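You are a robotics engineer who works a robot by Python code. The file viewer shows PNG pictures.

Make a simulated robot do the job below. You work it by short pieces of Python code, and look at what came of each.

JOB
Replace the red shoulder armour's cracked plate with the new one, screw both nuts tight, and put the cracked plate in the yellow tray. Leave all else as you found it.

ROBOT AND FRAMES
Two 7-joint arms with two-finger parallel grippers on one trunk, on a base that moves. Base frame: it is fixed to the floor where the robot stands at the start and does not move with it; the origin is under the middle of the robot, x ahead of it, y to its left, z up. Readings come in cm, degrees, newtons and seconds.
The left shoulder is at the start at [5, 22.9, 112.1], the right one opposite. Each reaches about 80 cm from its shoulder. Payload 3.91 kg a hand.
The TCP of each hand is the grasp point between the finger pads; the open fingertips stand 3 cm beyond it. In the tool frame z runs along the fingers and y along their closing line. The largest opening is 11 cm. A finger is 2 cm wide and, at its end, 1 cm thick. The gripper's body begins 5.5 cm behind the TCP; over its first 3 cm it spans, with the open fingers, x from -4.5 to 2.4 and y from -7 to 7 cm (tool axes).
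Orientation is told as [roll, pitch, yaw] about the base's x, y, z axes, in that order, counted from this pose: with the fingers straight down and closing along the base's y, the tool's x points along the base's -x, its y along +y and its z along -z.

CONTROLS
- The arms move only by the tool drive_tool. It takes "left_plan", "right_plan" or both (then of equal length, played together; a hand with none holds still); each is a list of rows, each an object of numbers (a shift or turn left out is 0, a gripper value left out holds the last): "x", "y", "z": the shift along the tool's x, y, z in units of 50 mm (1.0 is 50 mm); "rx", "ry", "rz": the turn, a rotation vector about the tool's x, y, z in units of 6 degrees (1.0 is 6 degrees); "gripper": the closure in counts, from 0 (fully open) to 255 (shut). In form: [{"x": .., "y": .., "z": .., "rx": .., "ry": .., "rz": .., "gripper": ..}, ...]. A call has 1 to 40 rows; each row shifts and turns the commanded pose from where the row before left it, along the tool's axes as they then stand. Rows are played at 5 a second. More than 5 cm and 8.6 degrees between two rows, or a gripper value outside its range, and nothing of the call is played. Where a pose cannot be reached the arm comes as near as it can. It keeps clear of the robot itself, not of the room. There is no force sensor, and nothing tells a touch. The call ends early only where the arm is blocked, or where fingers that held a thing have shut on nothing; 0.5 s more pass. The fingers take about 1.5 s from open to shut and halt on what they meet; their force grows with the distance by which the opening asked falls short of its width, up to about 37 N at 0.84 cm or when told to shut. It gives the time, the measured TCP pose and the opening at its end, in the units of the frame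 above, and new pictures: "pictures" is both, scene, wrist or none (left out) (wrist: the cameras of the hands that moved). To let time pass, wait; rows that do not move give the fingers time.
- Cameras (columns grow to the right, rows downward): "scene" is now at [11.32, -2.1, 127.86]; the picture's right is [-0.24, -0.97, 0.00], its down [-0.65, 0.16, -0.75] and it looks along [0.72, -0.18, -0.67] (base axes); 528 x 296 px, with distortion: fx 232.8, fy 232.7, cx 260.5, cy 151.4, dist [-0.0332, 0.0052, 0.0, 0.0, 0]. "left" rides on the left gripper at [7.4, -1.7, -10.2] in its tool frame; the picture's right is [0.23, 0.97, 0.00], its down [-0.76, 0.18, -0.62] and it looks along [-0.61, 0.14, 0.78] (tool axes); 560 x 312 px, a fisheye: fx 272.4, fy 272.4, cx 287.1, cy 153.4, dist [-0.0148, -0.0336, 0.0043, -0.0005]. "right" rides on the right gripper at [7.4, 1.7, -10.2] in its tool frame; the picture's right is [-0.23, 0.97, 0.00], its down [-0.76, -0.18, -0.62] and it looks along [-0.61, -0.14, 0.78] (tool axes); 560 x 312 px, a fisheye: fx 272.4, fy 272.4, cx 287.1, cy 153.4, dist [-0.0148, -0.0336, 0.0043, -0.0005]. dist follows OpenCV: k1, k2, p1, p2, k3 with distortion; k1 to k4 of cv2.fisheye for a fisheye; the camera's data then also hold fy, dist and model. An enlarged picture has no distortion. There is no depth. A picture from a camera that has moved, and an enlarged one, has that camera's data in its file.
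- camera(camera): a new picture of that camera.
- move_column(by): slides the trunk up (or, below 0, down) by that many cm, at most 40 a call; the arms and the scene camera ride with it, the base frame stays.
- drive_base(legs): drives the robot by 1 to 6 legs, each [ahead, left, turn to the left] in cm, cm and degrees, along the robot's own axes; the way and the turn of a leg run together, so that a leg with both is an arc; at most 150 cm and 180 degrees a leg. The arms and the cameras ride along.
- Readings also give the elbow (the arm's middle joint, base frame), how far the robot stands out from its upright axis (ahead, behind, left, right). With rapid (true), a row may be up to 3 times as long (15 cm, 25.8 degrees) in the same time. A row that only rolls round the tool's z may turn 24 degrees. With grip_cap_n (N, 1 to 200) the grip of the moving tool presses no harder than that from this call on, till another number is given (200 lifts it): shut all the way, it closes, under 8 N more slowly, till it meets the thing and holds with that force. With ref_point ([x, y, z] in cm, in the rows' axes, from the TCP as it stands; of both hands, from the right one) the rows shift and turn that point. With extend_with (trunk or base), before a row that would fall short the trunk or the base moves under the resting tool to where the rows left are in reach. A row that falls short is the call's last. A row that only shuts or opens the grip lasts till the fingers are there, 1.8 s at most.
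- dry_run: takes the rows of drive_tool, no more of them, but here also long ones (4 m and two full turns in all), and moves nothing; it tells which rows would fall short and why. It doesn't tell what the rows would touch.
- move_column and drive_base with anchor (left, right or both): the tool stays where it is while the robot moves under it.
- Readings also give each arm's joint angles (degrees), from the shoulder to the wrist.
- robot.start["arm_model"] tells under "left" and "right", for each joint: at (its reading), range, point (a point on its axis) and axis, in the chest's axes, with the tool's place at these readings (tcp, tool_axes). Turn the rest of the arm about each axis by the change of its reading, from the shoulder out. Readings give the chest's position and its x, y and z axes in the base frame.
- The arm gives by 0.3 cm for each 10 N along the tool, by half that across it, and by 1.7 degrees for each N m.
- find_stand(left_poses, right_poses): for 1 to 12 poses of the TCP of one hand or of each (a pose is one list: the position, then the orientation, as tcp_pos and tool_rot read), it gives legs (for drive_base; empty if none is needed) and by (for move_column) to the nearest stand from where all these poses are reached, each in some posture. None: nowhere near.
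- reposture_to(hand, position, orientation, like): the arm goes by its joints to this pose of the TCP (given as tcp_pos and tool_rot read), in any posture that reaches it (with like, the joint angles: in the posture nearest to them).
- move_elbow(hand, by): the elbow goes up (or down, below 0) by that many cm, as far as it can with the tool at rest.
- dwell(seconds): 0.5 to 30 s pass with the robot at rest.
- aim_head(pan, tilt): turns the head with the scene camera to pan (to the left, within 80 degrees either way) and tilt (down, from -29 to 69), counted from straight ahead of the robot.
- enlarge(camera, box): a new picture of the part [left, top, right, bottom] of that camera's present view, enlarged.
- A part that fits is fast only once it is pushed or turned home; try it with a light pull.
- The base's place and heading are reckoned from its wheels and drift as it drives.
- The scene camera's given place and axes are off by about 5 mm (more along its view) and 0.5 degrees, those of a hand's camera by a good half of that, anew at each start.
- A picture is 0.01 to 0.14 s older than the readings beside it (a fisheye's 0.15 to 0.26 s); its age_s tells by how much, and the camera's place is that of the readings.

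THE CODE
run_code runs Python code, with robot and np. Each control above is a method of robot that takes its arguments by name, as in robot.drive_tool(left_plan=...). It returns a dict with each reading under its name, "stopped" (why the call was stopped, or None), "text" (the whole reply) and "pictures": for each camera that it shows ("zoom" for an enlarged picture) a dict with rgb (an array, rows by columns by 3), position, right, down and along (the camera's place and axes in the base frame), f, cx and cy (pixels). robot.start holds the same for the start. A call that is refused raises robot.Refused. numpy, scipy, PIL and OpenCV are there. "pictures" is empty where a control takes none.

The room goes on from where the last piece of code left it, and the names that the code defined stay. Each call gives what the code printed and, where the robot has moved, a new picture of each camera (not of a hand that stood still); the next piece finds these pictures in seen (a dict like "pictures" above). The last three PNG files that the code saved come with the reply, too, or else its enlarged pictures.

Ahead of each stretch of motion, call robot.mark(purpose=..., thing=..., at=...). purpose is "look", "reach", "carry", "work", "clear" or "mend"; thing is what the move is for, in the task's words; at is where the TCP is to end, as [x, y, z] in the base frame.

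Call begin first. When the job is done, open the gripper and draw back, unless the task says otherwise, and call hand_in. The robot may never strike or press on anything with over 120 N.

Request:
begin()

```text
The code runs in /workdir/runs/start0.
time_s: 0.0
left_tcp_pos: [40.06, 11.69, 110.85]
left_tool_rot: [0.0, 0.0, 0.0]
left_finger_gap: 11.03
left_joint angles: [104.9, 33.4, -75.1, 103.7, -71.5, 108.9, -104.9]
left_elbow: [30.94, 38.56, 119.39]
right_tcp_pos: [38.27, -29.01, 103.85]
right_tool_rot: [-0.1, 0.0, 0.0]
right_finger_gap: 11.01
right_joint angles: [-23.0, 130.6, 26.8, 116.4, -56.9, 72.8, -141.0]
right_elbow: [14.68, -45.89, 130.51]
trunk travel left (down, up): [-34.1, 16.2]
robot x, y, heading: [-0.17, -0.05, -0.2]
stands out: [44.5, 29.5, 44.8, 53.3]
chest position: [-0.11, -0.02, 112.07]
chest axes: [[1.0, 0.0, 0.0], [0.0, 1.0, 0.0], [0.0, 0.0, 1.0]]
head pan, tilt: [-14.1, 41.8]
at 0 s; pictures: scene, right, left
```

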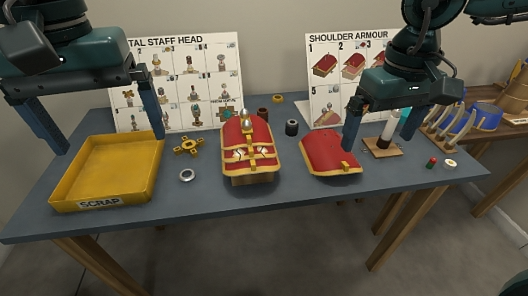

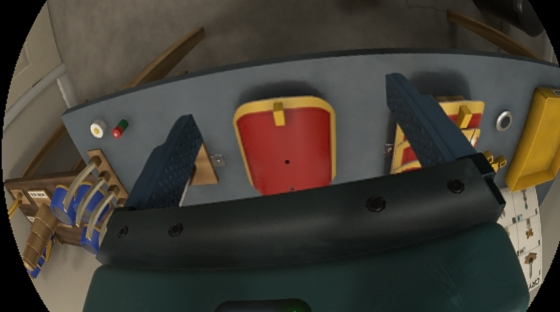

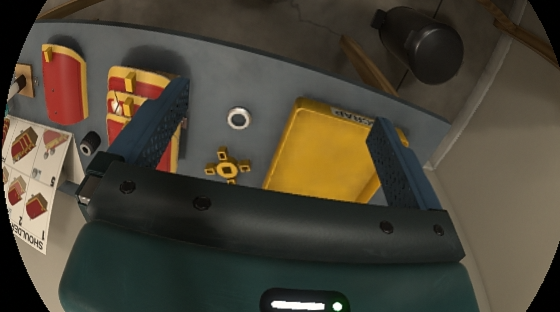

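```python
from PIL import Image
import cv2
def save(p,name,scale=1):
    im=Image.fromarray(p['rgb'] if isinstance(p,dict) else p)
    if scale!=1: im=im.resize((int(im.width*scale),int(im.height*scale)),Image.LANCZOS)
    im.save(name)
print(robot.start.keys())
print(robot.start['arm_model'])
r=robot.enlarge(camera='scene',box=[205,95,305,195]); z1=r['pictures']['zoom']; print(r['text']); print({k:v for k,v in z1.items() if k!='rgb'}, z1['rgb'].shape)
save(z1,'a.png')
r=robot.enlarge(camera='scene',box=[295,22,415,132]); save(r['pictures']['zoom'],'b.png')
r=robot.enlarge(camera='scene',box=[280,105,380,195]); save(r['pictures']['zoom'],'c.png')
```

```text
dict_keys(['stopped', 'text', 'time_s', 'left_tcp_pos', 'left_tool_rot', 'left_finger_gap', 'left_joint angles', 'left_elbow', 'right_tcp_pos', 'right_tool_rot', 'right_finger_gap', 'right_joint angles', 'right_elbow', 'trunk travel left (down, up)', 'robot x, y, heading', 'stands out', 'chest position', 'chest axes', 'head pan, tilt', 'pictures', 'arm_model'])
{'left': {'at': [104.88, 33.44, -75.08, 103.73, -71.53, 108.86, -104.92], 'range': [[-66.0, 170.0], [-23.0, 147.0], [-147.0, 147.0], [2.0, 144.0], [-164.0, 164.0], [-115.0, 115.0], [-172.0, 172.0]], 'point': [[5.0, 16.46, 0.0], [5.0, 22.9, 0.0], [12.5, 28.02, 1.99], [30.9, 38.37, 7.42], [35.02, 30.28, 11.12], [40.0, 11.63, 17.72], [40.01, 11.63, 12.22]], 'axis': [[0.0, -1.0, 0.0], [-0.2568, 0.0, 0.9665], [-0.8065, -0.551, -0.2143], [0.3853, -0.2148, -0.8975], [-0.2442, 0.9141, -0.3237], [0.9661, 0.2581, 0.0], [-0.0001, 0.0005, 1.0]], 'slides': [False, False, False, False, False, False, False], 'tcp': [40.01, 11.63, -1.28], 'tool_axes': [[-1.0, -0.0007, -0.0001], [-0.0007, 1.0, -0.0005], [0.0001, -0.0005, -1.0]]}, 'right': {'at': [-22.95, 130.58, 26.79, 116.44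, -56.89, 72.77, -141.05], 'range': [[-66.0, 170.0], [-23.0, 147.0], [-147.0, 147.0], [2.0, 144.0], [-164.0, 164.0], [-115.0, 115.0], [-172.0, 172.0]], 'point': [[5.0, -16.46, 0.0], [5.0, -22.9, 0.0], [7.36, -29.96, 5.57], [14.78, -45.86, 18.5], [23.21, -41.19, 16.7], [38.36, -28.94, 10.66], [38.36, -28.94, 5.16]], 'axis': [[0.0, -1.0, 0.0], [-0.9208, 0.0, 0.39], [0.2537, -0.7595, 0.599], [-0.1505, 0.5807, 0.8001], [0.7426, 0.6006, -0.2962], [-0.6288, 0.7776, 0.0002], [0.0, 0.0002, -1.0]], 'slides': [False, False, False, False, False, False, False], 'tcp': [38.36, -28.94, -8.34], 'tool_axes': [[-1.0, -0.0002, 0.0], [-0.0002, 1.0, 0.0002], [0.0, 0.0002, -1.0]]}}
2.95 times; it has an f, cx and cy of its own
{'position': array([ 11.32,  -2.1 , 127.86]), 'right': array([-0.2428, -0.9701,  0.    ]), 'down': array([-0.646 ,  0.1617, -0.746 ]), 'along': array([ 0.7237, -0.1812, -0.6659]), 'f': 687.2, 'cx': 280.2, 'cy': 167.0, 'age_s': 0.04} (296, 528, 3)
at 0 s; pictures: a.png, b.png, c.png
```

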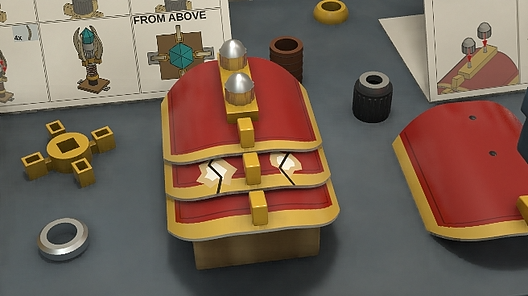

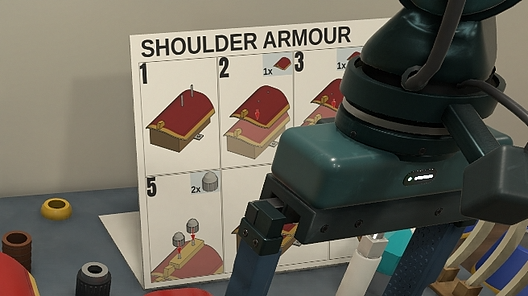

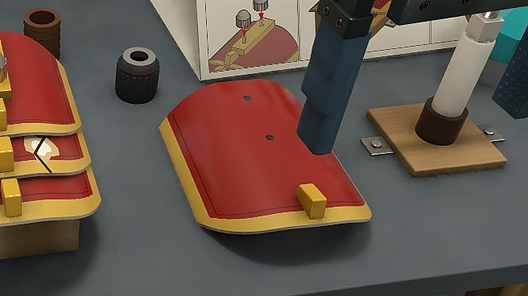

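```python
def zoom(cam,box,name=None,scale=2):
    r=robot.enlarge(camera=cam,box=box); z=r['pictures']['zoom']
    if name: save(z,name,scale)
    return z
za=zoom('scene',[215,100,290,150],'a.png')
zb=zoom('scene',[215,140,290,190],'b.png')
zc=zoom('left',[0,110,110,260],None)
im=Image.fromarray(zc['rgb']).rotate(180).resize((1120,624),Image.LANCZOS); im.save('c.png')
```

```text
at 0 s; pictures: a.png, b.png, c.png
```

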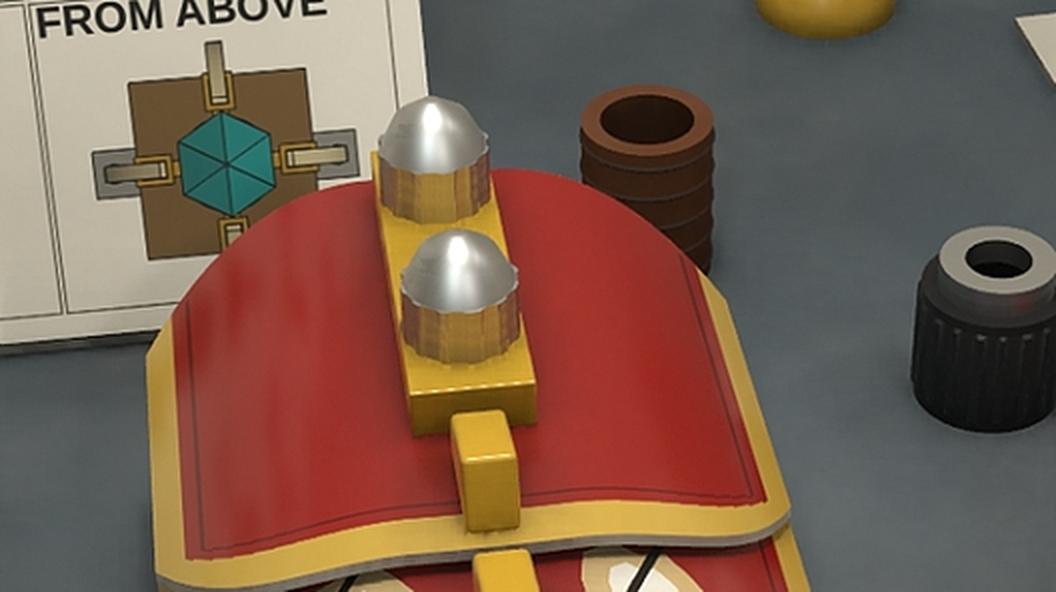

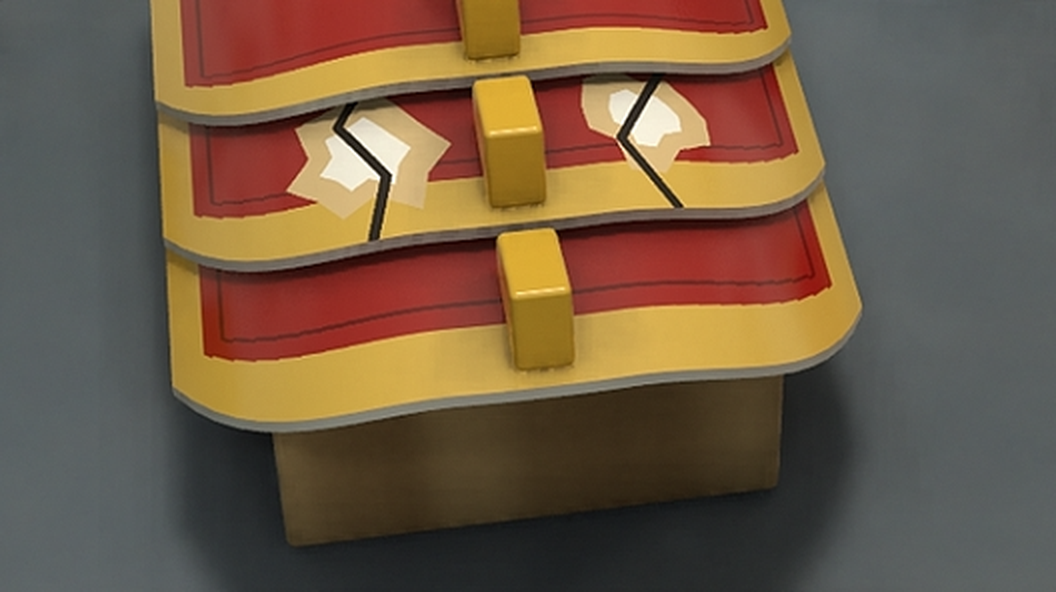

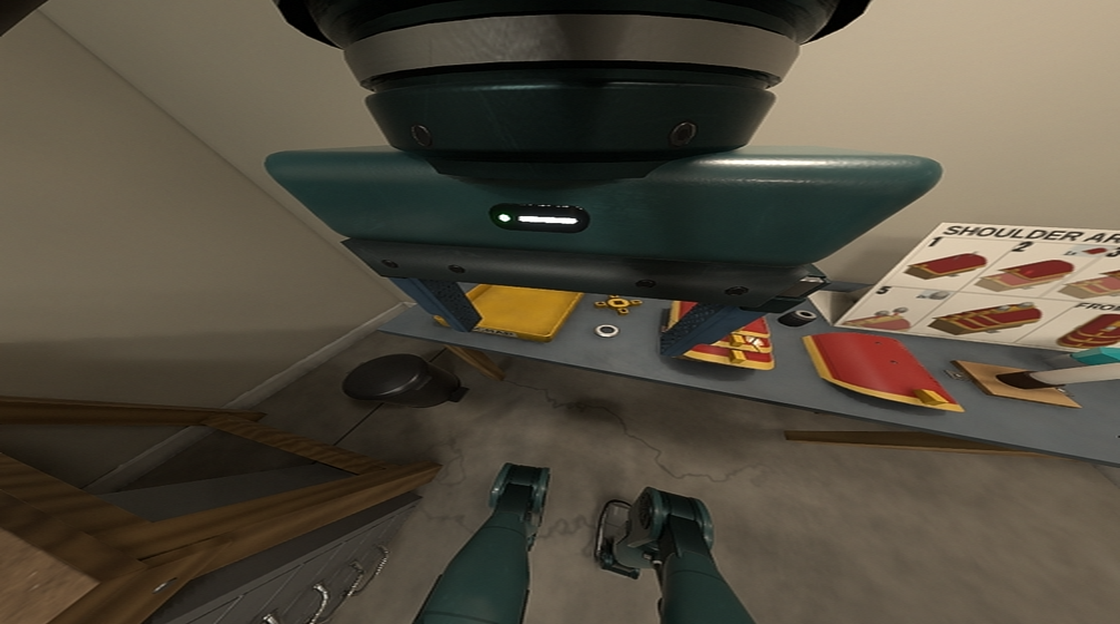

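```python
from scipy.spatial.transform import Rotation as Rot
S0=robot.start['pictures']
for k,p in S0.items(): print(k,{a:b for a,b in p.items() if a!='rgb'})
KF=np.array([-0.0148,-0.0336,0.0043,-0.0005]); KS=np.array([-0.0332,0.0052,0,0,0])
def kind(p):
    if abs(p['f']-272.4)<0.11 and abs(p['cx']-287.1)<0.11: return 'fish'
    if abs(p['f']-232.8)<0.11 and abs(p['cx']-260.5)<0.11: return 'scene'
    return 'pin'
def camR(p): 
    R=np.array([p['right'],p['down'],p['along']],float).T
    u,s,vt=np.linalg.svd(R); return u@vt
def ray(p,u,v):
    K=np.array([[p['f'],0,p['cx']],[0,p['f'],p['cy']],[0,0,1.]])
    k=kind(p); pt=np.array([[[u,v]]],float)
    if k=='fish': x,y=cv2.fisheye.undistortPoints(pt,K,KF)[0,0]
    elif k=='scene': x,y=cv2.undistortPoints(pt,K,KS)[0,0]
    else: x,y=(u-p['cx'])/p['f'],(v-p['cy'])/p['f']
    d=camR(p)@np.array([x,y,1]); return np.array(p['position'],float),d/np.linalg.norm(d)
def proj(p,P):
    P=np.atleast_2d(np.array(P,float)); c=(P-np.array(p['position']))@camR(p)
    K=np.array([[p['f'],0,p['cx']],[0,p['f'],p['cy']],[0,0,1.]]); k=kind(p)
    if k=='fish': return cv2.fisheye.projectPoints(c[None],np.zeros(3),np.zeros(3),K,KF)[0][0]
    if k=='scene': return cv2.projectPoints(c,np.zeros(3),np.zeros(3),K,KS)[0][:,0]
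    return c[:,:2]/c[:,2:]*p['f']+[p['cx'],p['cy']]
def onz(p,u,v,z):
    o,d=ray(p,u,v); return o+d*(z-o[2])/d[2]
def tri(*obs):
    A=np.zeros((3,3));b=np.zeros(3);rs=[ray(*o) for o in obs]
    for o,d in rs:
        M=np.eye(3)-np.outer(d,d);A+=M;b+=M@o
    P=np.linalg.solve(A,b)
    return P.round(2),[round(float(np.linalg.norm(np.cross(P-o,d))),2) for o,d in rs]
zr1=zoom('right',[220,85,350,200],'a.png')
zr2=zoom('right',[385,85,500,185],'b.png')
zl1=zoom('left',[95,55,195,175],'c.png')
for z in (zr1,zr2,zl1): print({a:b for a,b in z.items() if a!='rgb'},z['rgb'].shape)
```

```text
scene {'position': array([ 11.32,  -2.1 , 127.86]), 'right': array([-0.2428, -0.9701,  0.    ]), 'down': array([-0.646 ,  0.1617, -0.746 ]), 'along': array([ 0.7237, -0.1812, -0.6659]), 'f': 232.8, 'cx': 260.5, 'cy': 151.4, 'fy': 232.7, 'dist': array([-0.0332,  0.0052,  0.    ,  0.    ,  0.    ]), 'model': 'radial', 'age_s': 0.04}
right {'position': array([ 30.97, -27.16, 114.  ]), 'right': array([0.2272, 0.9739, 0.0015]), 'down': array([ 0.7612, -0.1786,  0.6234]), 'along': array([ 0.6074, -0.1406, -0.7818]), 'f': 272.4, 'cx': 287.1, 'cy': 153.4, 'fy': 272.4, 'dist': array([-0.0148, -0.0336,  0.0043, -0.0005]), 'model': 'fisheye', 'age_s': 0.239}
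left {'position': array([ 32.51,   9.84, 121.04]), 'right': array([-0.2267,  0.974 , -0.0011]), 'down': array([0.7612, 0.1779, 0.6236]), 'along': array([ 0.6076,  0.1406, -0.7817]), 'f': 272.4, 'cx': 287.1, 'cy': 153.4, 'fy': 272.4, 'dist': array([-0.0148, -0.0336,  0.0043, -0.0005]), 'model': 'fisheye', 'age_s': 0.212}
{'position': array([ 30.97, -27.16, 114.  ]), 'right': array([0.2272, 0.9739, 0.0015]), 'down': array([ 0.7612, -0.1786,  0.6234]), 'along': array([ 0.6074, -0.1406, -0.7818]), 'f': 1124.1, 'cx': 289.2, 'cy': 328.2, 'age_s': 0.239} (560, 560, 3)
{'position': array([ 30.97, -27.16, 114.  ]), 'right': array([0.2272, 0.9739, 0.0015]), 'down': array([ 0.7612, -0.1786,  0.6234]), 'along': array([ 0.6074, -0.1406, -0.7818]), 'f': 810.5, 'cx': -306.0, 'cy': 356.7, 'age_s': 0.239} (560, 560, 3)
{'position': array([ 32.51,   9.84, 121.04]), 'right': array([-0.2267,  0.974 , -0.0011]), 'down': array([0.7612, 0.1779, 0.6236]), 'along': array([ 0.6076,  0.1406, -0.7817]), 'f': 958.6, 'cx': 898.3, 'cy': 462.9, 'age_s': 0.212} (560, 560, 3)
at 0 s; pictures: a.png, b.png, c.png
```

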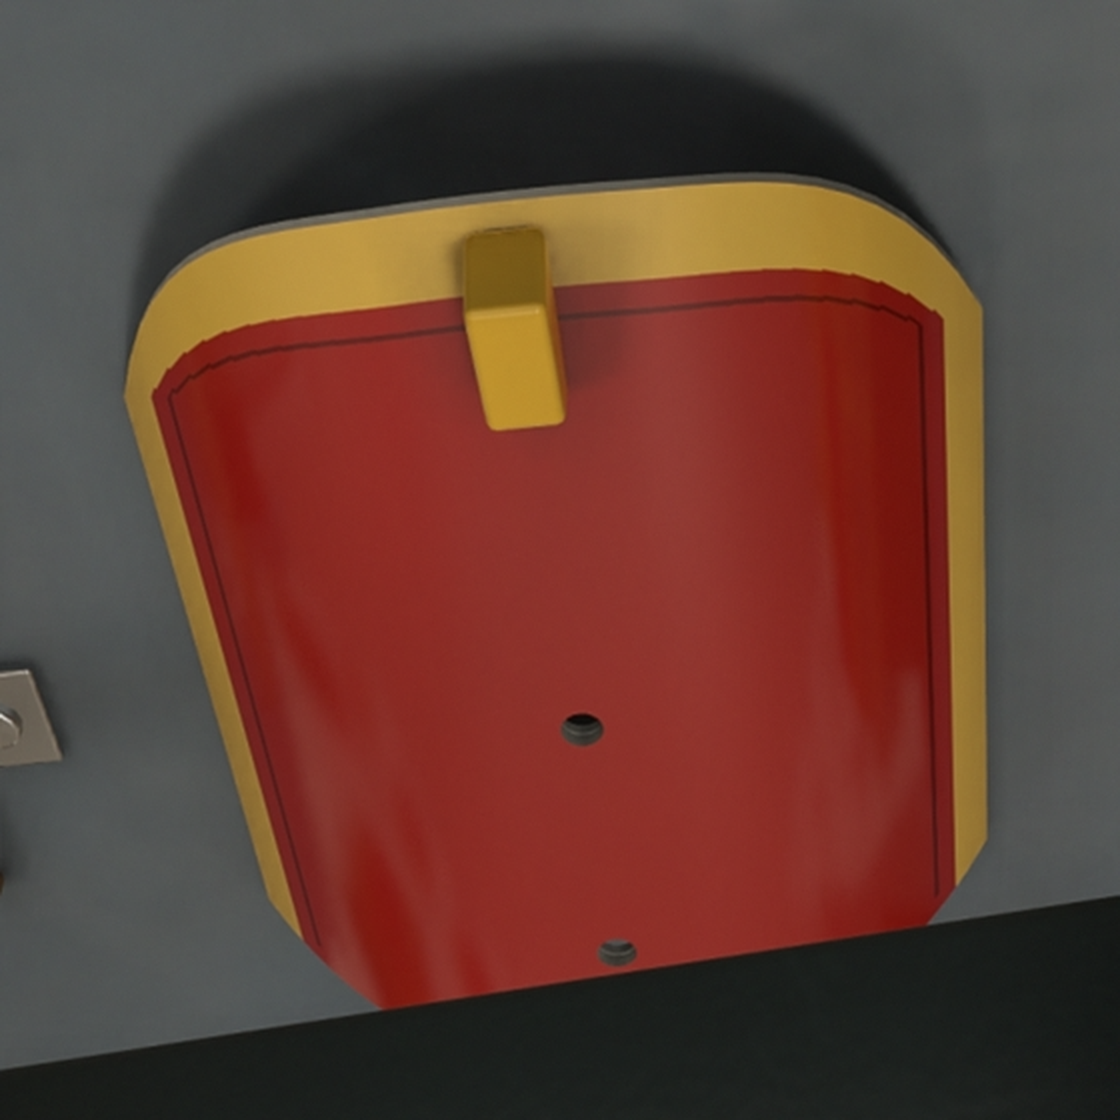

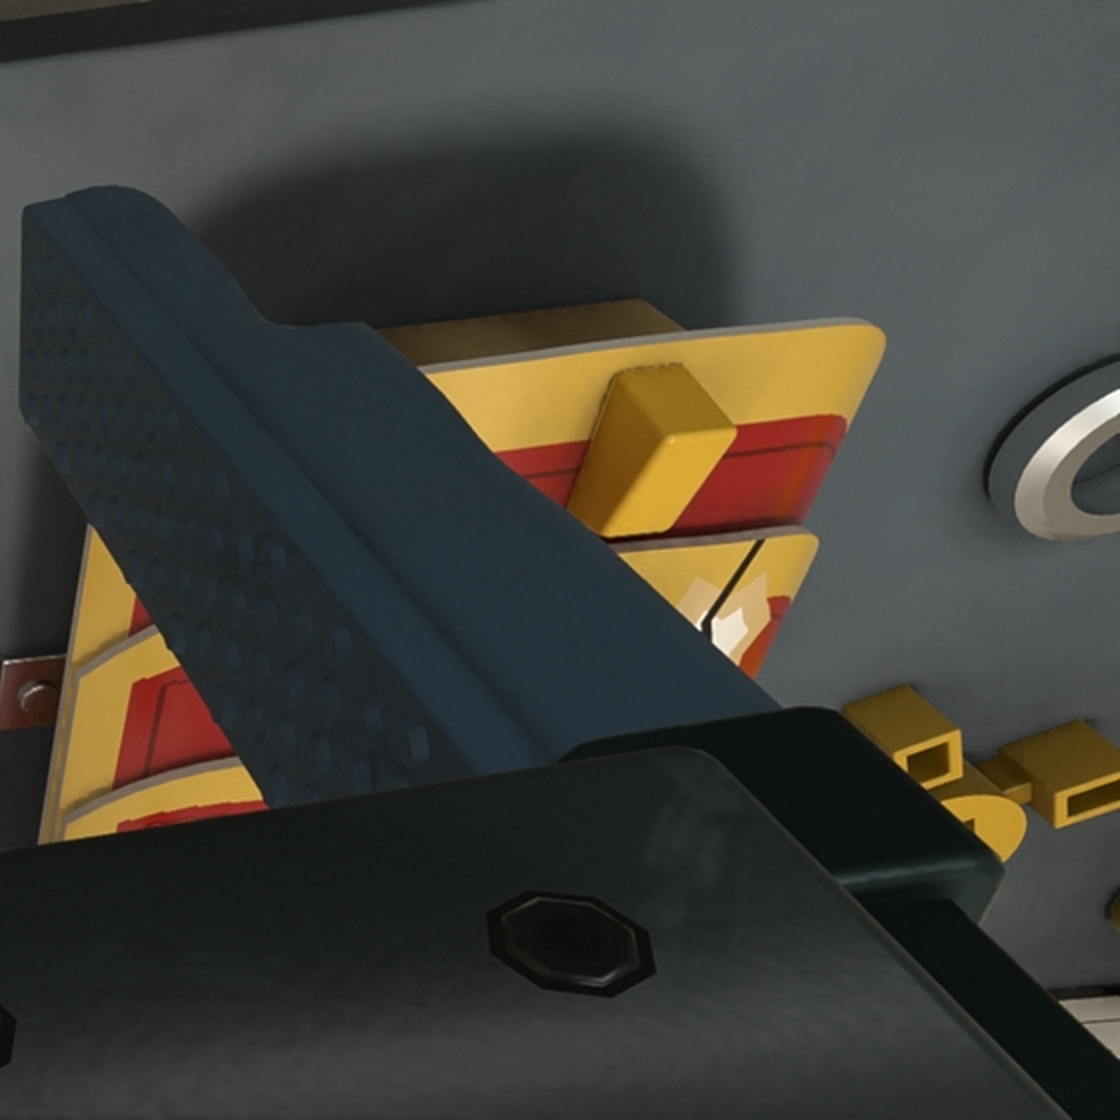

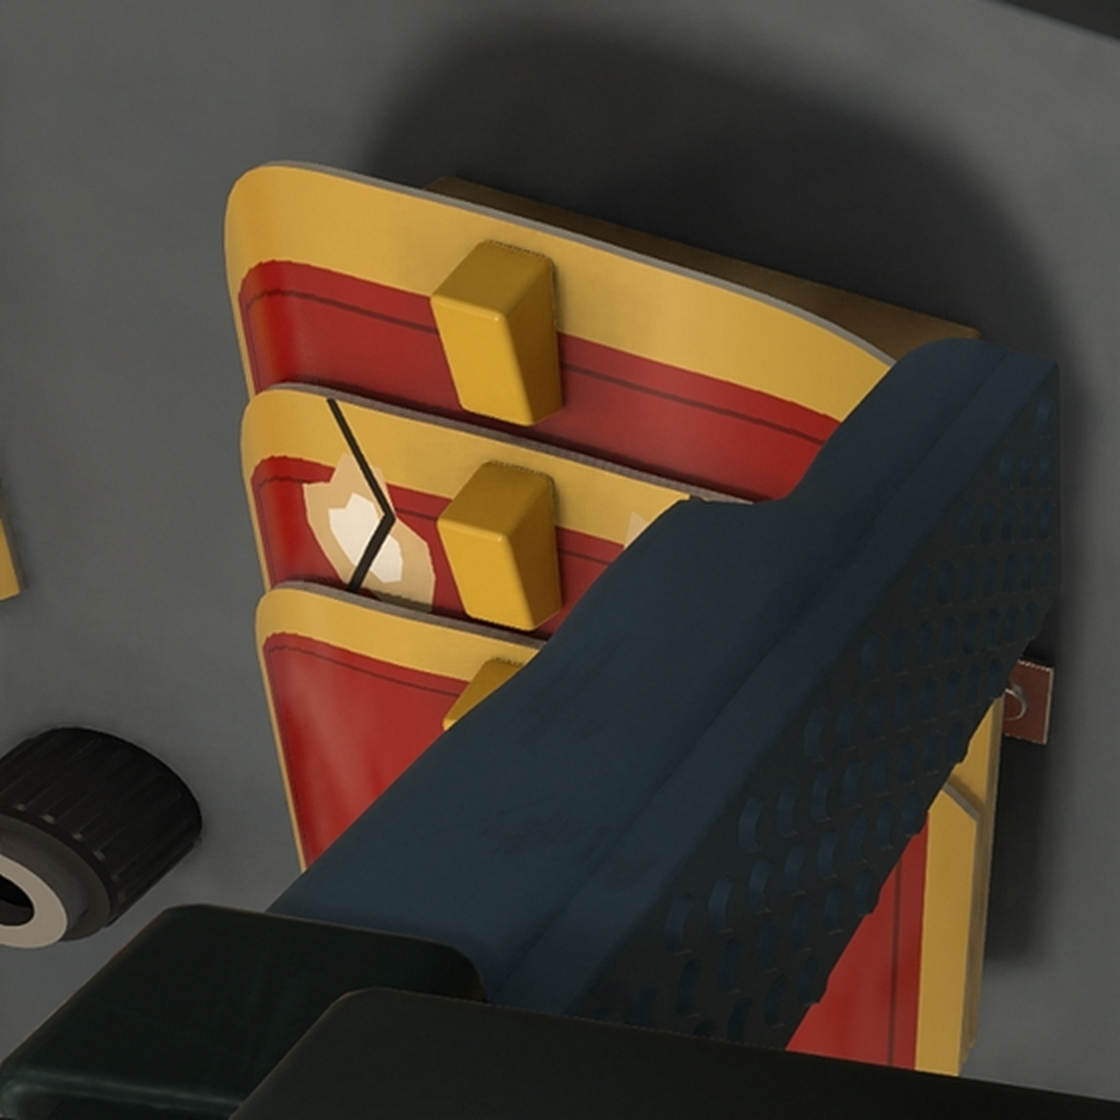

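```python
def O(p,U,V,s=2): return (p,(U+0.5)/s-0.5,(V+0.5)/s-0.5)
zs_new=zoom('scene',[292,125,372,180],'a.png')
zs_left=zoom('scene',[40,110,230,225],'b.png')
print(za['f'],zb['f'],zs_new['f'])
# bottom plate lug: top front corners
print('lug1 top front left (+y)',tri(O(zb,512,295),O(zl1,503,318),O(zr2,735,430)))
print('lug1 top front right',tri(O(zb,569,290),O(zl1,432,297),O(zr2,670,438)))
print('lug1 base front left',tri(O(zb,515,370),O(zl1,555,258),O(zr2,685,365)))
print('lug1 top back left',tri(O(zb,498,233),O(zl1,533,426),O(zr2,672,530)))
print('lug2 top front left',tri(O(zb,486,133),O(zl1,505,538)))
print('lug2 top front right',tri(O(zb,541,128),O(zl1,438,518)))
print('base front left bottom',tri(O(zb,289,547),O(zl1,980,331),O(zr2,640,299)))
print('base front right bottom',tri(O(zb,778,487),O(zl1,445,177)))
```

```text
1373.2 1375.5 1242.7
lug1 top front left (+y) (array([48.75, -8.66, 90.03]), [0.58, 0.39, 0.27])
lug1 top front right (array([48.61, -9.73, 90.07]), [0.62, 0.41, 0.3])
lug1 base front left (array([48.34, -8.57, 88.39]), [0.59, 0.38, 0.29])
lug1 top back left (array([50.98, -8.82, 89.55]), [0.6, 0.4, 0.28])
lug2 top front left (array([53.99, -9.73, 89.13]), [0.16, 0.16])
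lug2 top front right (array([ 53.88, -10.88,  89.09]), [0.18, 0.18])
base front left bottom (array([51.75, -4.08, 80.5 ]), [0.53, 0.3, 0.27])
base front right bottom (array([ 52.32, -16.11,  78.  ]), [0.09, 0.09])
at 0 s; pictures: a.png, b.png
```

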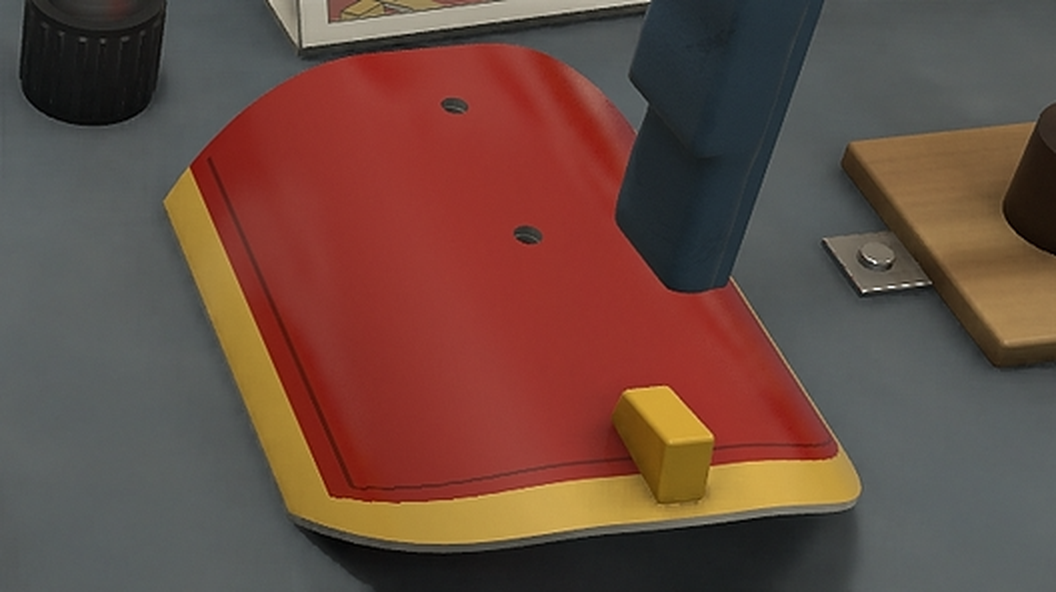

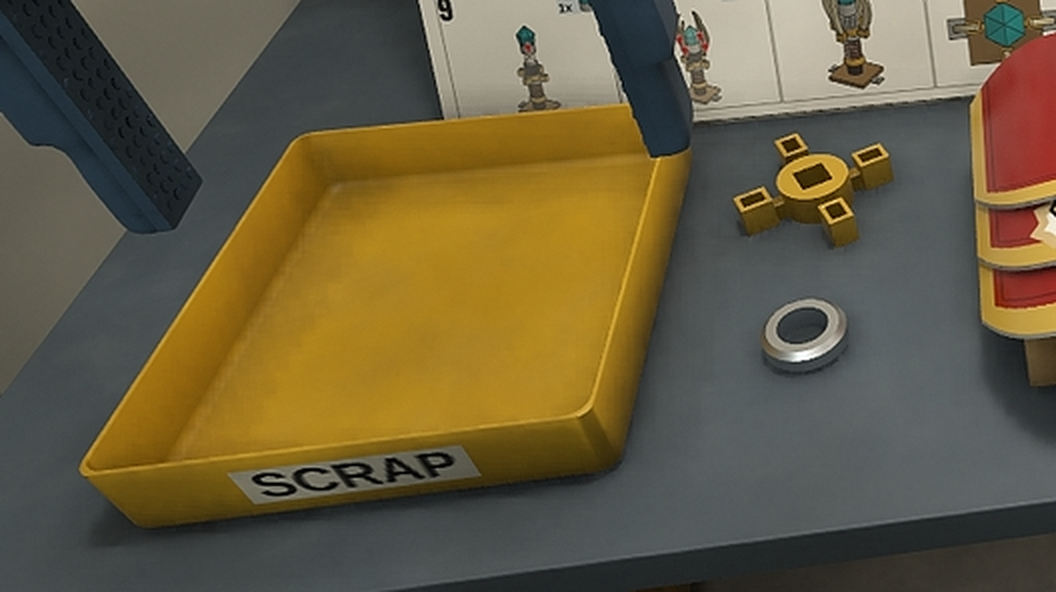

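```python
zl2=zoom('left',[195,100,275,190],'a.png')
zl3=zoom('left',[35,38,95,130],'b.png')
zs2=zoom('scene',[150,130,240,185],'c.png')
for n,a,b in [('hole1',(527,235),(582,729)),('hole2',(454,105),(617,952)),('lug tfl',(668,442),(541,307)),('lug tfr',(712,438),(467,313)),('lug tbl',(622,391),(565,424)),('corner back left',(164,203),(988,838)),('corner front left',(290,513),(982,305))]:
    print(n,tri(O(zs_new,*a),O(zr1,*b)))
```

```text
hole1 (array([ 52.82, -32.27,  87.32]), [0.23, 0.23])
hole2 (array([ 57.83, -32.76,  87.45]), [0.08, 0.08])
lug tfl (array([ 44.59, -31.05,  88.51]), [0.43, 0.43])
lug tfr (array([ 44.41, -31.99,  88.59]), [0.44, 0.44])
lug tbl (array([ 46.66, -31.19,  88.1 ]), [0.4, 0.4])
corner back left (array([ 60.93, -26.24,  82.94]), [0.14, 0.14])
corner front left (array([ 49.47, -25.07,  82.62]), [0.35, 0.35])
at 0 s; pictures: a.png, b.png, c.png
```

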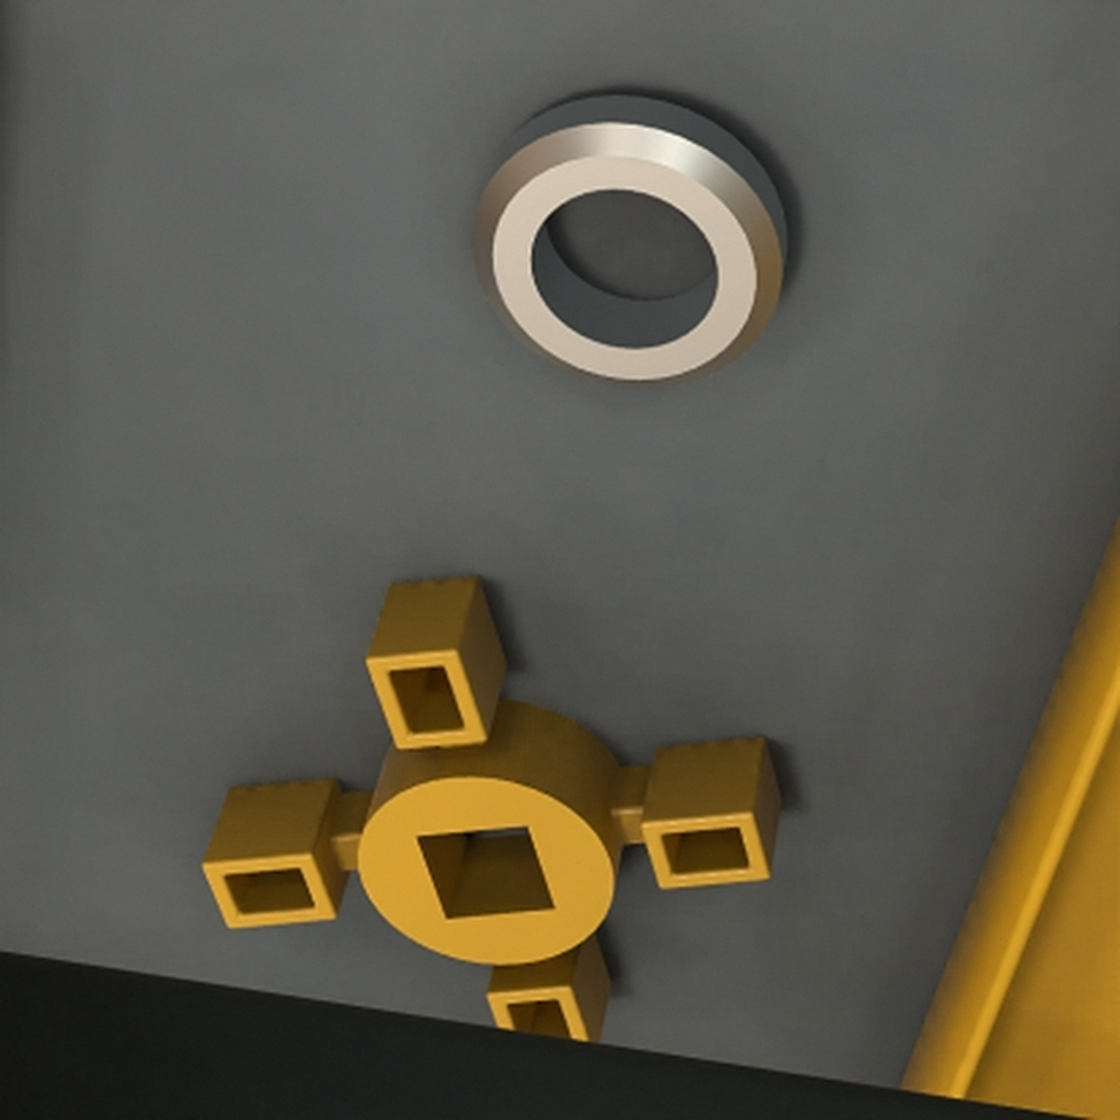

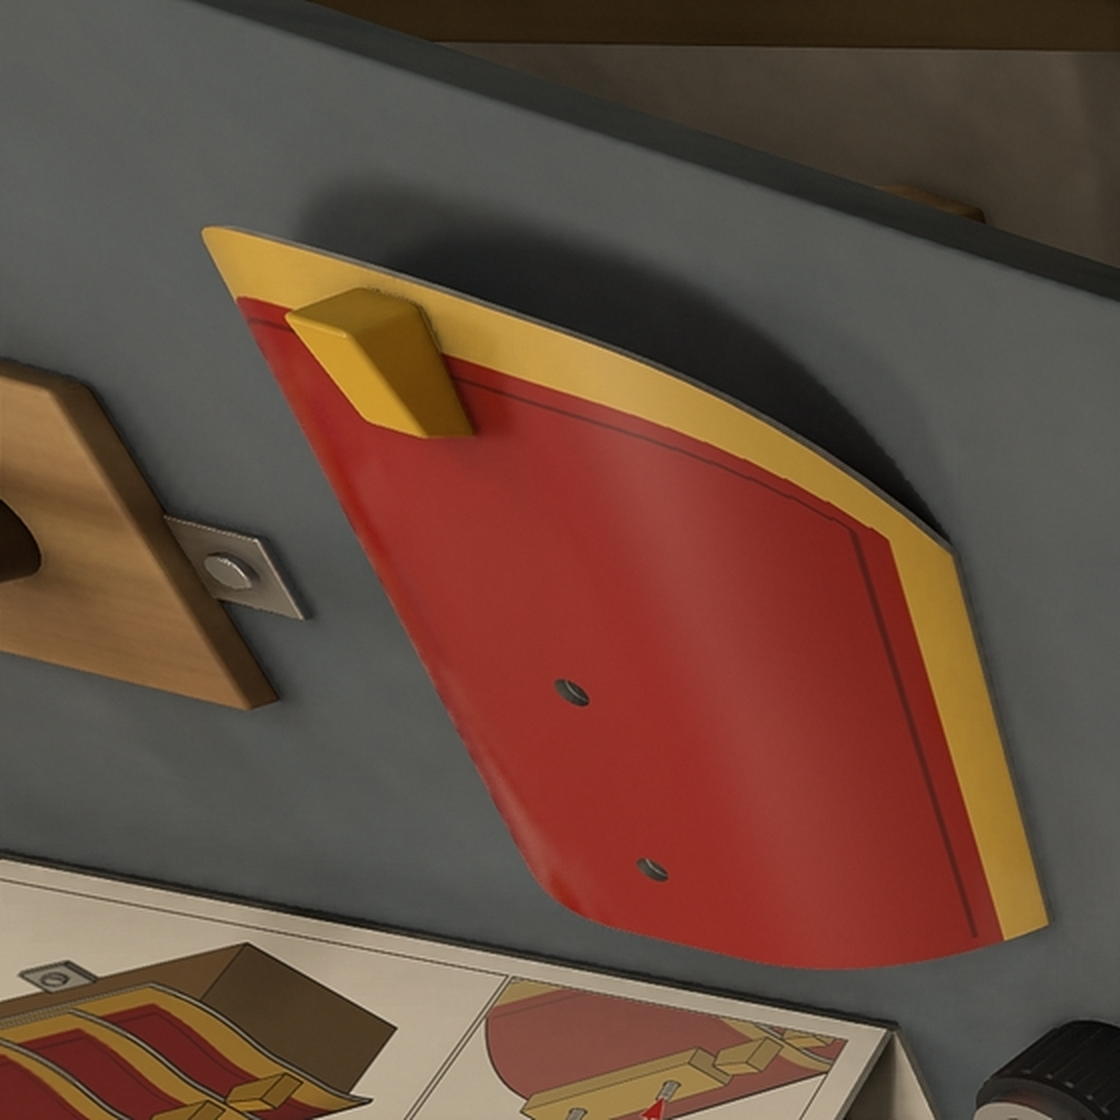

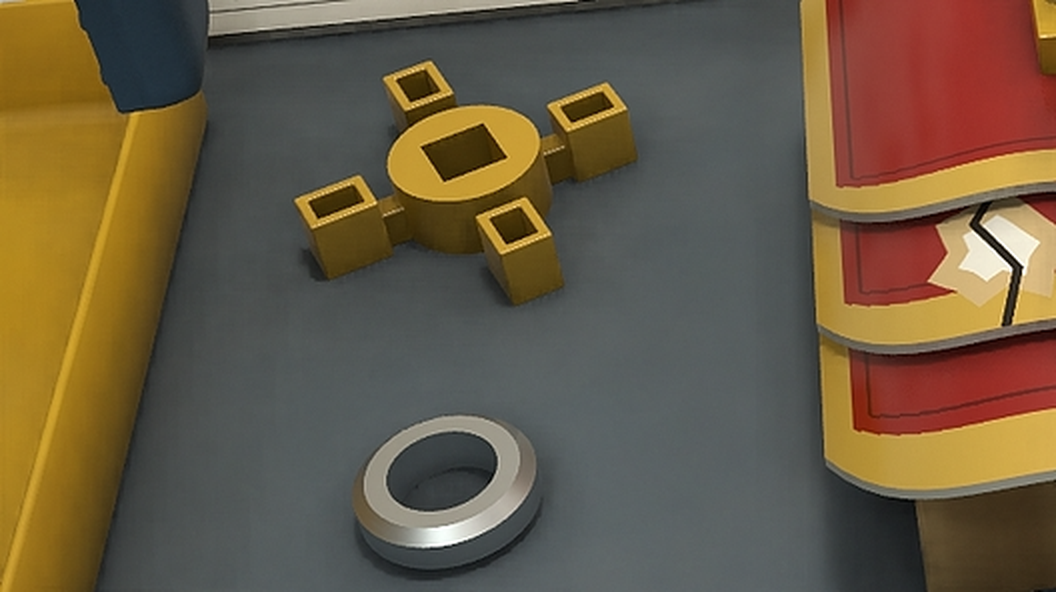

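```python
from scipy.optimize import least_squares
OBS=[]
def add(cam,p,d,s=2):
    for n,(U,V) in d.items(): OBS.append((n,cam)+O(p,U,V,s))
add('scene',zb,{'l1tfl':(512,295),'l1tfr':(569,290),'l1bfl':(515,370),'l1tbl':(498,233),'l2tfl':(486,133),'l2tfr':(541,128),'baseFL':(289,547),'crackR':(622,138),'crackRe':(680,207)})
add('left',zl1,{'l1tfl':(503,318),'l1tfr':(432,297),'l1bfl':(555,258),'l1tbl':(533,426),'l2tfl':(505,538),'l2tfr':(438,518),'baseFL':(980,331),'crackR':(390,519),'crackRe':(331,400),'brkL':(1053,667)})
add('right',zr2,{'l1tfl':(735,430),'l1tfr':(670,438),'l1bfl':(685,365),'l1tbl':(672,530),'baseFL':(640,299)})
add('scene',zs_new,{'nh1':(527,235),'nh2':(454,105),'ntfl':(668,442),'ntfr':(712,438),'ntbl':(622,391),'nBL':(164,203),'nFL':(290,513),'nredFL':(329,496),'nredBL':(190,167),'nredFR':(838,456),'brk1':(860,294),'brk2':(822,240)})
add('right',zr1,{'nh1':(582,729),'nh2':(617,952),'ntfl':(541,307),'ntfr':(467,313),'ntbl':(565,424),'nBL':(988,838),'nFL':(982,305),'nredFL':(943,318),'nredBL':(955,885),'brk1':(31,671),'brk2':(62,760)})
add('left',zl3,{'nh1':(572,693),'nh2':(652,869),'ntfl':(345,336),'ntfr':(287,317),'ntbl':(426,437),'nBL':(1048,922),'nFL':(952,555),'nredFL':(888,539),'nredBL':(1003,940),'brk1':(260,538),'brk2':(306,618)})
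add('scene',zs2,{'sqBL':(421,146),'sqBR':(484,123),'sqFR':(508,157),'sqFL':(443,182),'ring':(442,472),'xF_tl':(500,252),'xF_tr':(551,232),'xF_bl':(514,305),'xL_bf':(329,279),'xL_tf':(309,227),'xR_tf':(628,108),'xR_tb':(608,83)})
add('left',zl2,{'sqBL':(555,909),'sqBR':(447,919),'sqFR':(416,836),'sqFL':(528,827),'ring':(625,268),'xF_tl':(457,650),'xF_tr':(367,657),'xF_bl':(479,575),'xL_bf':(766,737),'xL_tf':(754,813),'xR_tf':(203,863),'xR_tb':(229,928)})
CAL={c:np.zeros(7) for c in ('scene','left','right')}
def pkey(cam,p): return (cam,)+tuple(np.round(p['position'],2))+tuple(np.round(p['right'],3))
PC={}
def corr(p,cam,c=None,pc=None):
    c=CAL[cam] if c is None else c
    if pc is None: pc=PC.get(pkey(cam,p),np.zeros(6))
    R=camR(p); R2=Rot.from_rotvec(np.radians(pc[3:])).as_matrix()@R@Rot.from_rotvec(np.radians(c[3:6])).as_matrix()
    return np.array(p['position'])+R@c[:3]+pc[:3],R2,1+c[6]/100
def nrm(p,u,v):
    o,d=ray(p,u,v); c=camR(p).T@d; return c[:2]/c[2]
def cray(cam,p,u,v):
    o,R,s=corr(p,cam); x=nrm(p,u,v)/s; d=R@np.array([x[0],x[1],1]); return o,d/np.linalg.norm(d)
def cproj(cam,p,P):
    o,R,s=corr(p,cam); c=(np.atleast_2d(P)-o)@R; c=c*[s,s,1]
    return proj(p,c@camR(p).T+np.array(p['position']))
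def conz(cam,p,U,V,z,s=2):
    o,d=cray(cam,*O(p,U,V,s)); return (o+d*(z-o[2])/d[2]).round(2)
def ctri(*obs):
    A=np.zeros((3,3));b=np.zeros(3);rs=[cray(o[0],*O(*o[1:])) for o in obs]
    for o,d in rs:
        M=np.eye(3)-np.outer(d,d);A+=M;b+=M@o
    P=np.linalg.solve(A,b)
    return P.round(2),[round(float(np.linalg.norm(np.cross(P-o,d))),2) for o,d in rs]
KNOWN={}; SAMEZ=[]
def BA(verbose=True,fs=0.3):
    global PT
    from collections import Counter
    cnt=Counter(o[0] for o in OBS); names=[n for n in cnt if cnt[n]>1 or n in KNOWN]
    ob=[o for o in OBS if o[0] in names]; keys=list({pkey(o[1],o[2]):0 for o in ob})
    X0=np.array([KNOWN[n][0] if n in KNOWN else tri(*[o[2:] for o in ob if o[0]==n])[0] for n in names],float)
    cams=list(CAL); xs=np.array([nrm(*o[2:]) for o in ob])
    ci=np.array([cams.index(o[1]) for o in ob]); ki=np.array([keys.index(pkey(o[1],o[2])) for o in ob]); ni=np.array([names.index(o[0]) for o in ob])
    R0=np.array([camR(o[2]) for o in ob]); P0=np.array([o[2]['position'] for o in ob],float)
    sig=np.array([[.4,.4,.7,.4,.4,.4,fs],[.25,.25,.35,.25,.25,.25,fs],[.25,.25,.35,.25,.25,.25,fs]])
    nk=len(keys)
    def res(x,full=False):
        C=x[:21].reshape(3,7); Q=x[21:21+6*nk].reshape(-1,6); X=x[21+6*nk:].reshape(-1,3)
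        R=Rot.from_rotvec(np.radians(Q[:,3:])).as_matrix()[ki]@R0@Rot.from_rotvec(np.radians(C[:,3:6])).as_matrix()[ci]
        o=P0+np.einsum('nij,nj->ni',R0,C[ci,:3])+Q[ki,:3]
        c=np.einsum('nji,nj->ni',R,X[ni]-o); dist=np.linalg.norm(c,axis=1,keepdims=True)
        d=np.c_[xs/(1+C[ci,6:7]/100),np.ones(len(xs))]; d/=np.linalg.norm(d,axis=1,keepdims=True)
        e=(c-d*dist)
        if full: return np.linalg.norm(e,axis=1)
        r=[(e/0.035).ravel(),(C/sig).ravel(),(Q/[.06,.06,.06,.08,.08,.08]).ravel()]
        for n,(P,s) in KNOWN.items():
            if n in names: r.append((X[names.index(n)]-P)/s)
        for g in SAMEZ:
            z=np.array([X[names.index(n),2]-dz for n,dz in g]); r.append((z-z.mean())/0.06)
        return np.concatenate(r)
    x0=np.r_[np.zeros(21+6*nk),X0.ravel()]
    s=least_squares(res,x0); s=least_squares(res,s.x,loss='soft_l1',f_scale=2.0)
    x=s.x; sd=np.sqrt(np.diag(np.linalg.pinv(s.jac.T@s.jac)))
    for i,c in enumerate(cams): CAL[c]=x[7*i:7*i+7]; print(c,CAL[c].round(2),'sd',sd[7*i:7*i+7].round(2))
    for i,k in enumerate(keys): PC[k]=x[21+6*i:27+6*i]
    PT=dict(zip(names,x[21+6*nk:].reshape(-1,3))); e=res(x,True); SD=sd[21+6*nk:].reshape(-1,3)
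    if verbose:
        for i,n in enumerate(names):
            if verbose is True or n in verbose: print(n,PT[n].round(2),'sd',SD[i].round(2),e[ni==i].round(2))
    print('rms',np.sqrt((e**2).mean()).round(3),'max pose corr',np.abs(x[21:21+6*nk].reshape(-1,6)).max(0).round(2))
SAMEZ.append([('baseFL',0),('xF_bl',0),('xL_bf',0),('brk1',0.2),('brk2',0.2)])
BA()
zf1=zoom('scene',[35,115,95,165],'a.png')
zf2=zoom('scene',[135,105,185,150],'b.png')
zf3=zoom('scene',[330,105,425,160],'c.png')
```

```text
scene [-0.71 -0.06  1.43 -0.1  -0.11  0.14  0.13] sd [0.23 0.2  0.36 0.19 0.19 0.17 0.29]
left [-0.03 -0.08 -0.36 -0.1   0.08  0.3  -0.05] sd [0.23 0.19 0.29 0.18 0.17 0.18 0.28]
right [-0.11  0.01  0.04 -0.01  0.02 -0.26 -0.05] sd [0.25 0.19 0.28 0.18 0.2  0.18 0.29]
l1tfl [48.73 -8.45 89.99] sd [0.31 0.2  0.39] [0.01 0.01 0.02]
l1tfr [48.59 -9.5  90.03] sd [0.31 0.2  0.39] [0.02 0.01 0.01]
l1bfl [48.33 -8.36 88.35] sd [0.31 0.2  0.41] [0.02 0.04 0.02]
l1tbl [50.96 -8.61 89.5 ] sd [0.33 0.2  0.4 ] [0.03 0.02 0.02]
l2tfl [52.61 -8.78 90.65] sd [0.35 0.2  0.4 ] [0.01 0.01]
l2tfr [52.47 -9.86 90.65] sd [0.35 0.21 0.4 ] [0.03 0.02]
baseFL [51.77 -3.9  80.46] sd [0.36 0.21 0.5 ] [0.04 0.03 0.01]
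crackR [ 53.88 -11.88  88.78] sd [0.37 0.21 0.42] [0.03 0.03]
crackRe [ 51.78 -12.56  88.55] sd [0.35 0.21 0.42] [0. 0.]
nh1 [ 55.36 -32.84  84.63] sd [0.39 0.35 0.46] [0.01 0.02 0.02]
nh2 [ 60.81 -33.41  84.66] sd [0.44 0.36 0.46] [0.03 0.03 0.01]
ntfl [ 46.27 -31.36  86.31] sd [0.32 0.32 0.43] [0.02 0.02 0.04]
ntfr [ 46.15 -32.4   86.29] sd [0.32 0.33 0.43] [0.   0.02 0.03]
ntbl [ 48.52 -31.55  85.76] sd [0.33 0.33 0.44] [0.01 0.03 0.02]
nBL [ 63.18 -26.22  80.73] sd [0.46 0.3  0.5 ] [0.01 0.02 0.02]
nFL [ 51.01 -24.94  80.67] sd [0.35 0.28 0.49] [0.01 0.03 0.02]
nredFL [ 50.51 -25.65  81.63] sd [0.35 0.28 0.48] [0.01 0.01 0.01]
nredBL [ 63.5  -27.04  81.65] sd [0.47 0.31 0.49] [0.   0.02 0.02]
brk1 [ 54.82 -43.51  80.67] sd [0.41 0.47 0.51] [0.01 0.04 0.02]
brk2 [ 57.1  -43.75  80.67] sd [0.43 0.47 0.51] [0.01 0.02 0.03]
sqBL [69.98  7.5  82.32] sd [0.58 0.28 0.53] [0.01 0.01]
sqBR [70.66  5.77 82.26] sd [0.58 0.27 0.53] [0.01 0.01]
sqFR [68.81  5.15 82.37] sd [0.56 0.26 0.52] [0. 0.]
sqFL [68.21  6.91 82.35] sd [0.56 0.27 0.53] [0.02 0.02]
ring [57.77  7.2  81.71] sd [0.43 0.26 0.51] [0.02 0.02]
xF_tl [64.76  5.48 82.44] sd [0.5  0.26 0.51] [0.01 0.01]
xF_tr [65.19  4.13 82.46] sd [0.51 0.25 0.51] [0.02 0.02]
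xF_bl [64.8   5.48 80.47] sd [0.49 0.26 0.51] [0.01 0.01]
xL_bf [67.13 10.39 80.46] sd [0.52 0.3  0.51] [0.01 0.01]
xL_tf [67.01 10.41 82.49] sd [0.55 0.3  0.53] [0. 0.]
xR_tf [70.27  1.78 82.28] sd [0.57 0.25 0.52] [0.02 0.02]
xR_tb [71.69  2.25 82.22] sd [0.59 0.25 0.53] [0.01 0.01]
rms 0.019 max pose corr [0.01 0.01 0.   0.02 0.   0.02]
at 0 s; pictures: a.png, b.png, c.png
```

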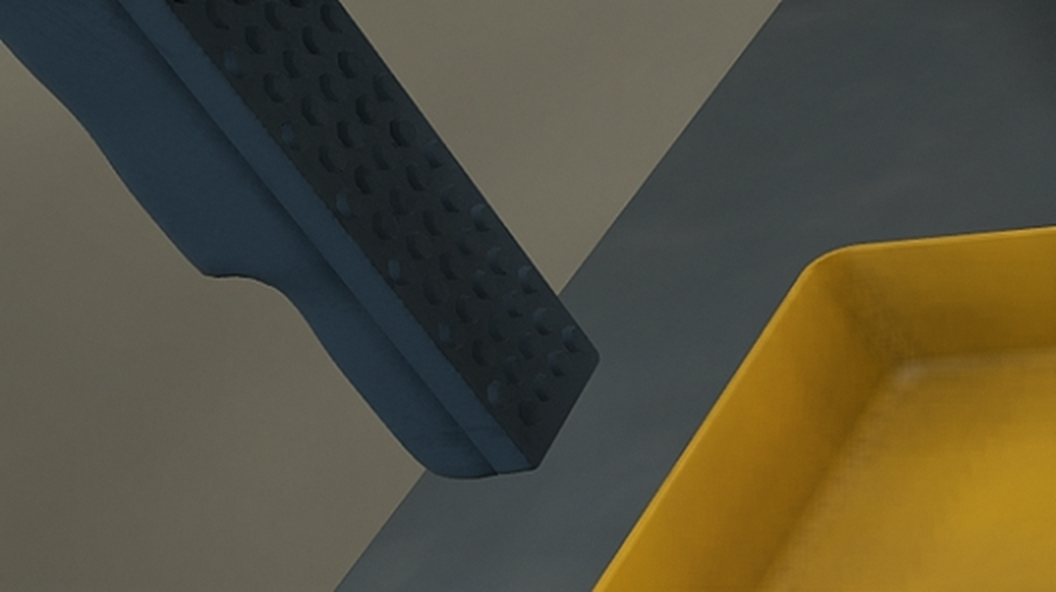

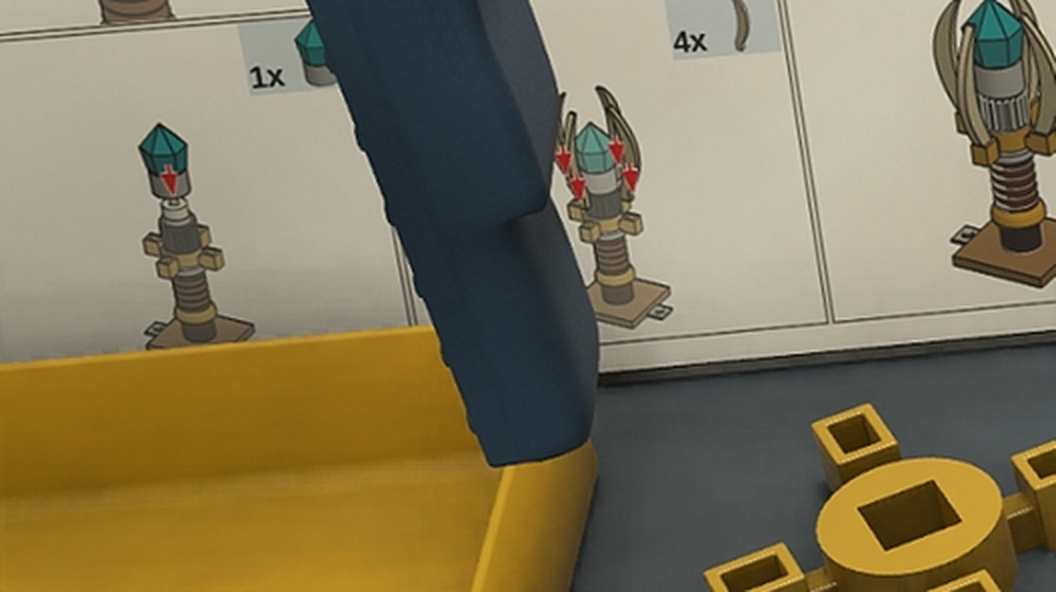

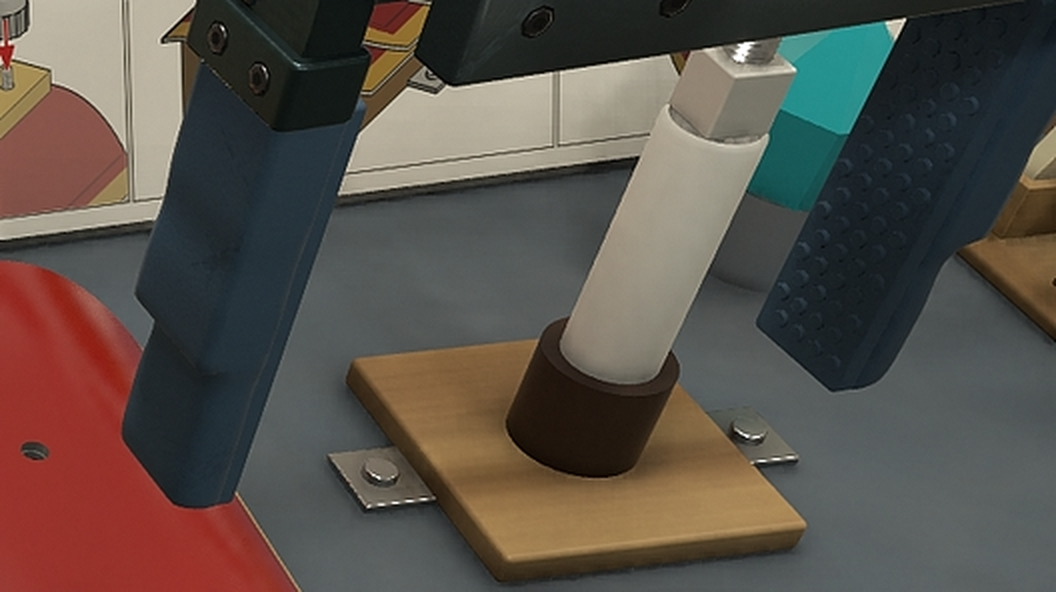

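```python
fl1=zoom('left',[155,60,215,120]); fl2=zoom('left',[345,100,405,160])
fr1=zoom('right',[165,100,225,160]); fr2=zoom('right',[360,60,420,120])
def grid(ps,name,cols=2,scale=1):
    ims=[p['rgb'] if isinstance(p,dict) else p for p in ps]; h=max(i.shape[0] for i in ims); w=max(i.shape[1] for i in ims)
    rows=(len(ims)+cols-1)//cols; G=np.zeros((rows*h,cols*w,3),np.uint8)
    for k,i in enumerate(ims): G[k//cols*h:k//cols*h+i.shape[0],k%cols*w:k%cols*w+i.shape[1]]=i
    save(G,name,scale)
def gam(p,g=0.6): return (255*(p['rgb']/255.)**g).astype(np.uint8)
grid([gam(p) for p in (fl1,fl2,fr1,fr2)],'a.png')
TL=np.array([40.0,11.63,110.82]); TR=np.array([38.33,-28.95,103.8])
for cam,T,ps in (('left',TL,(fl1,fl2)),('right',TR,(fr1,fr2))):
    for p,sy in zip(ps,(-1,1)):
        print(cam,sy,cproj(cam,p,[T+[-1,5.5*sy,-3],T+[1,5.5*sy,-3]]).round(0).tolist())
print(cproj('scene',zf1,[TL+[-1,5.5,-3],TL+[1,5.5,-3]])*2)
print(cproj('scene',zf2,[TL+[-1,-5.5,-3]])*2)
print(cproj('scene',zf3,[TR+[-1,5.5,-3],TR+[-1,-5.5,-3],TR+[1,-5.5,-3]])*2)
```

```text
left -1 [[389.0, 252.0], [388.0, 490.0]]
left 1 [[314.0, 211.0], [204.0, 419.0]]
right -1 [[271.0, 184.0], [384.0, 400.0]]
right 1 [[201.0, 210.0], [199.0, 459.0]]
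[[516.23689152 454.30732525]
 [584.41480243 337.42461759]]
[[459.82222777 454.5490313 ]]
[[227.86802779 491.99543405]
 [821.56118138 383.90051091]
 [740.8932424  312.95334073]]
at 0 s; pictures: a.png
```

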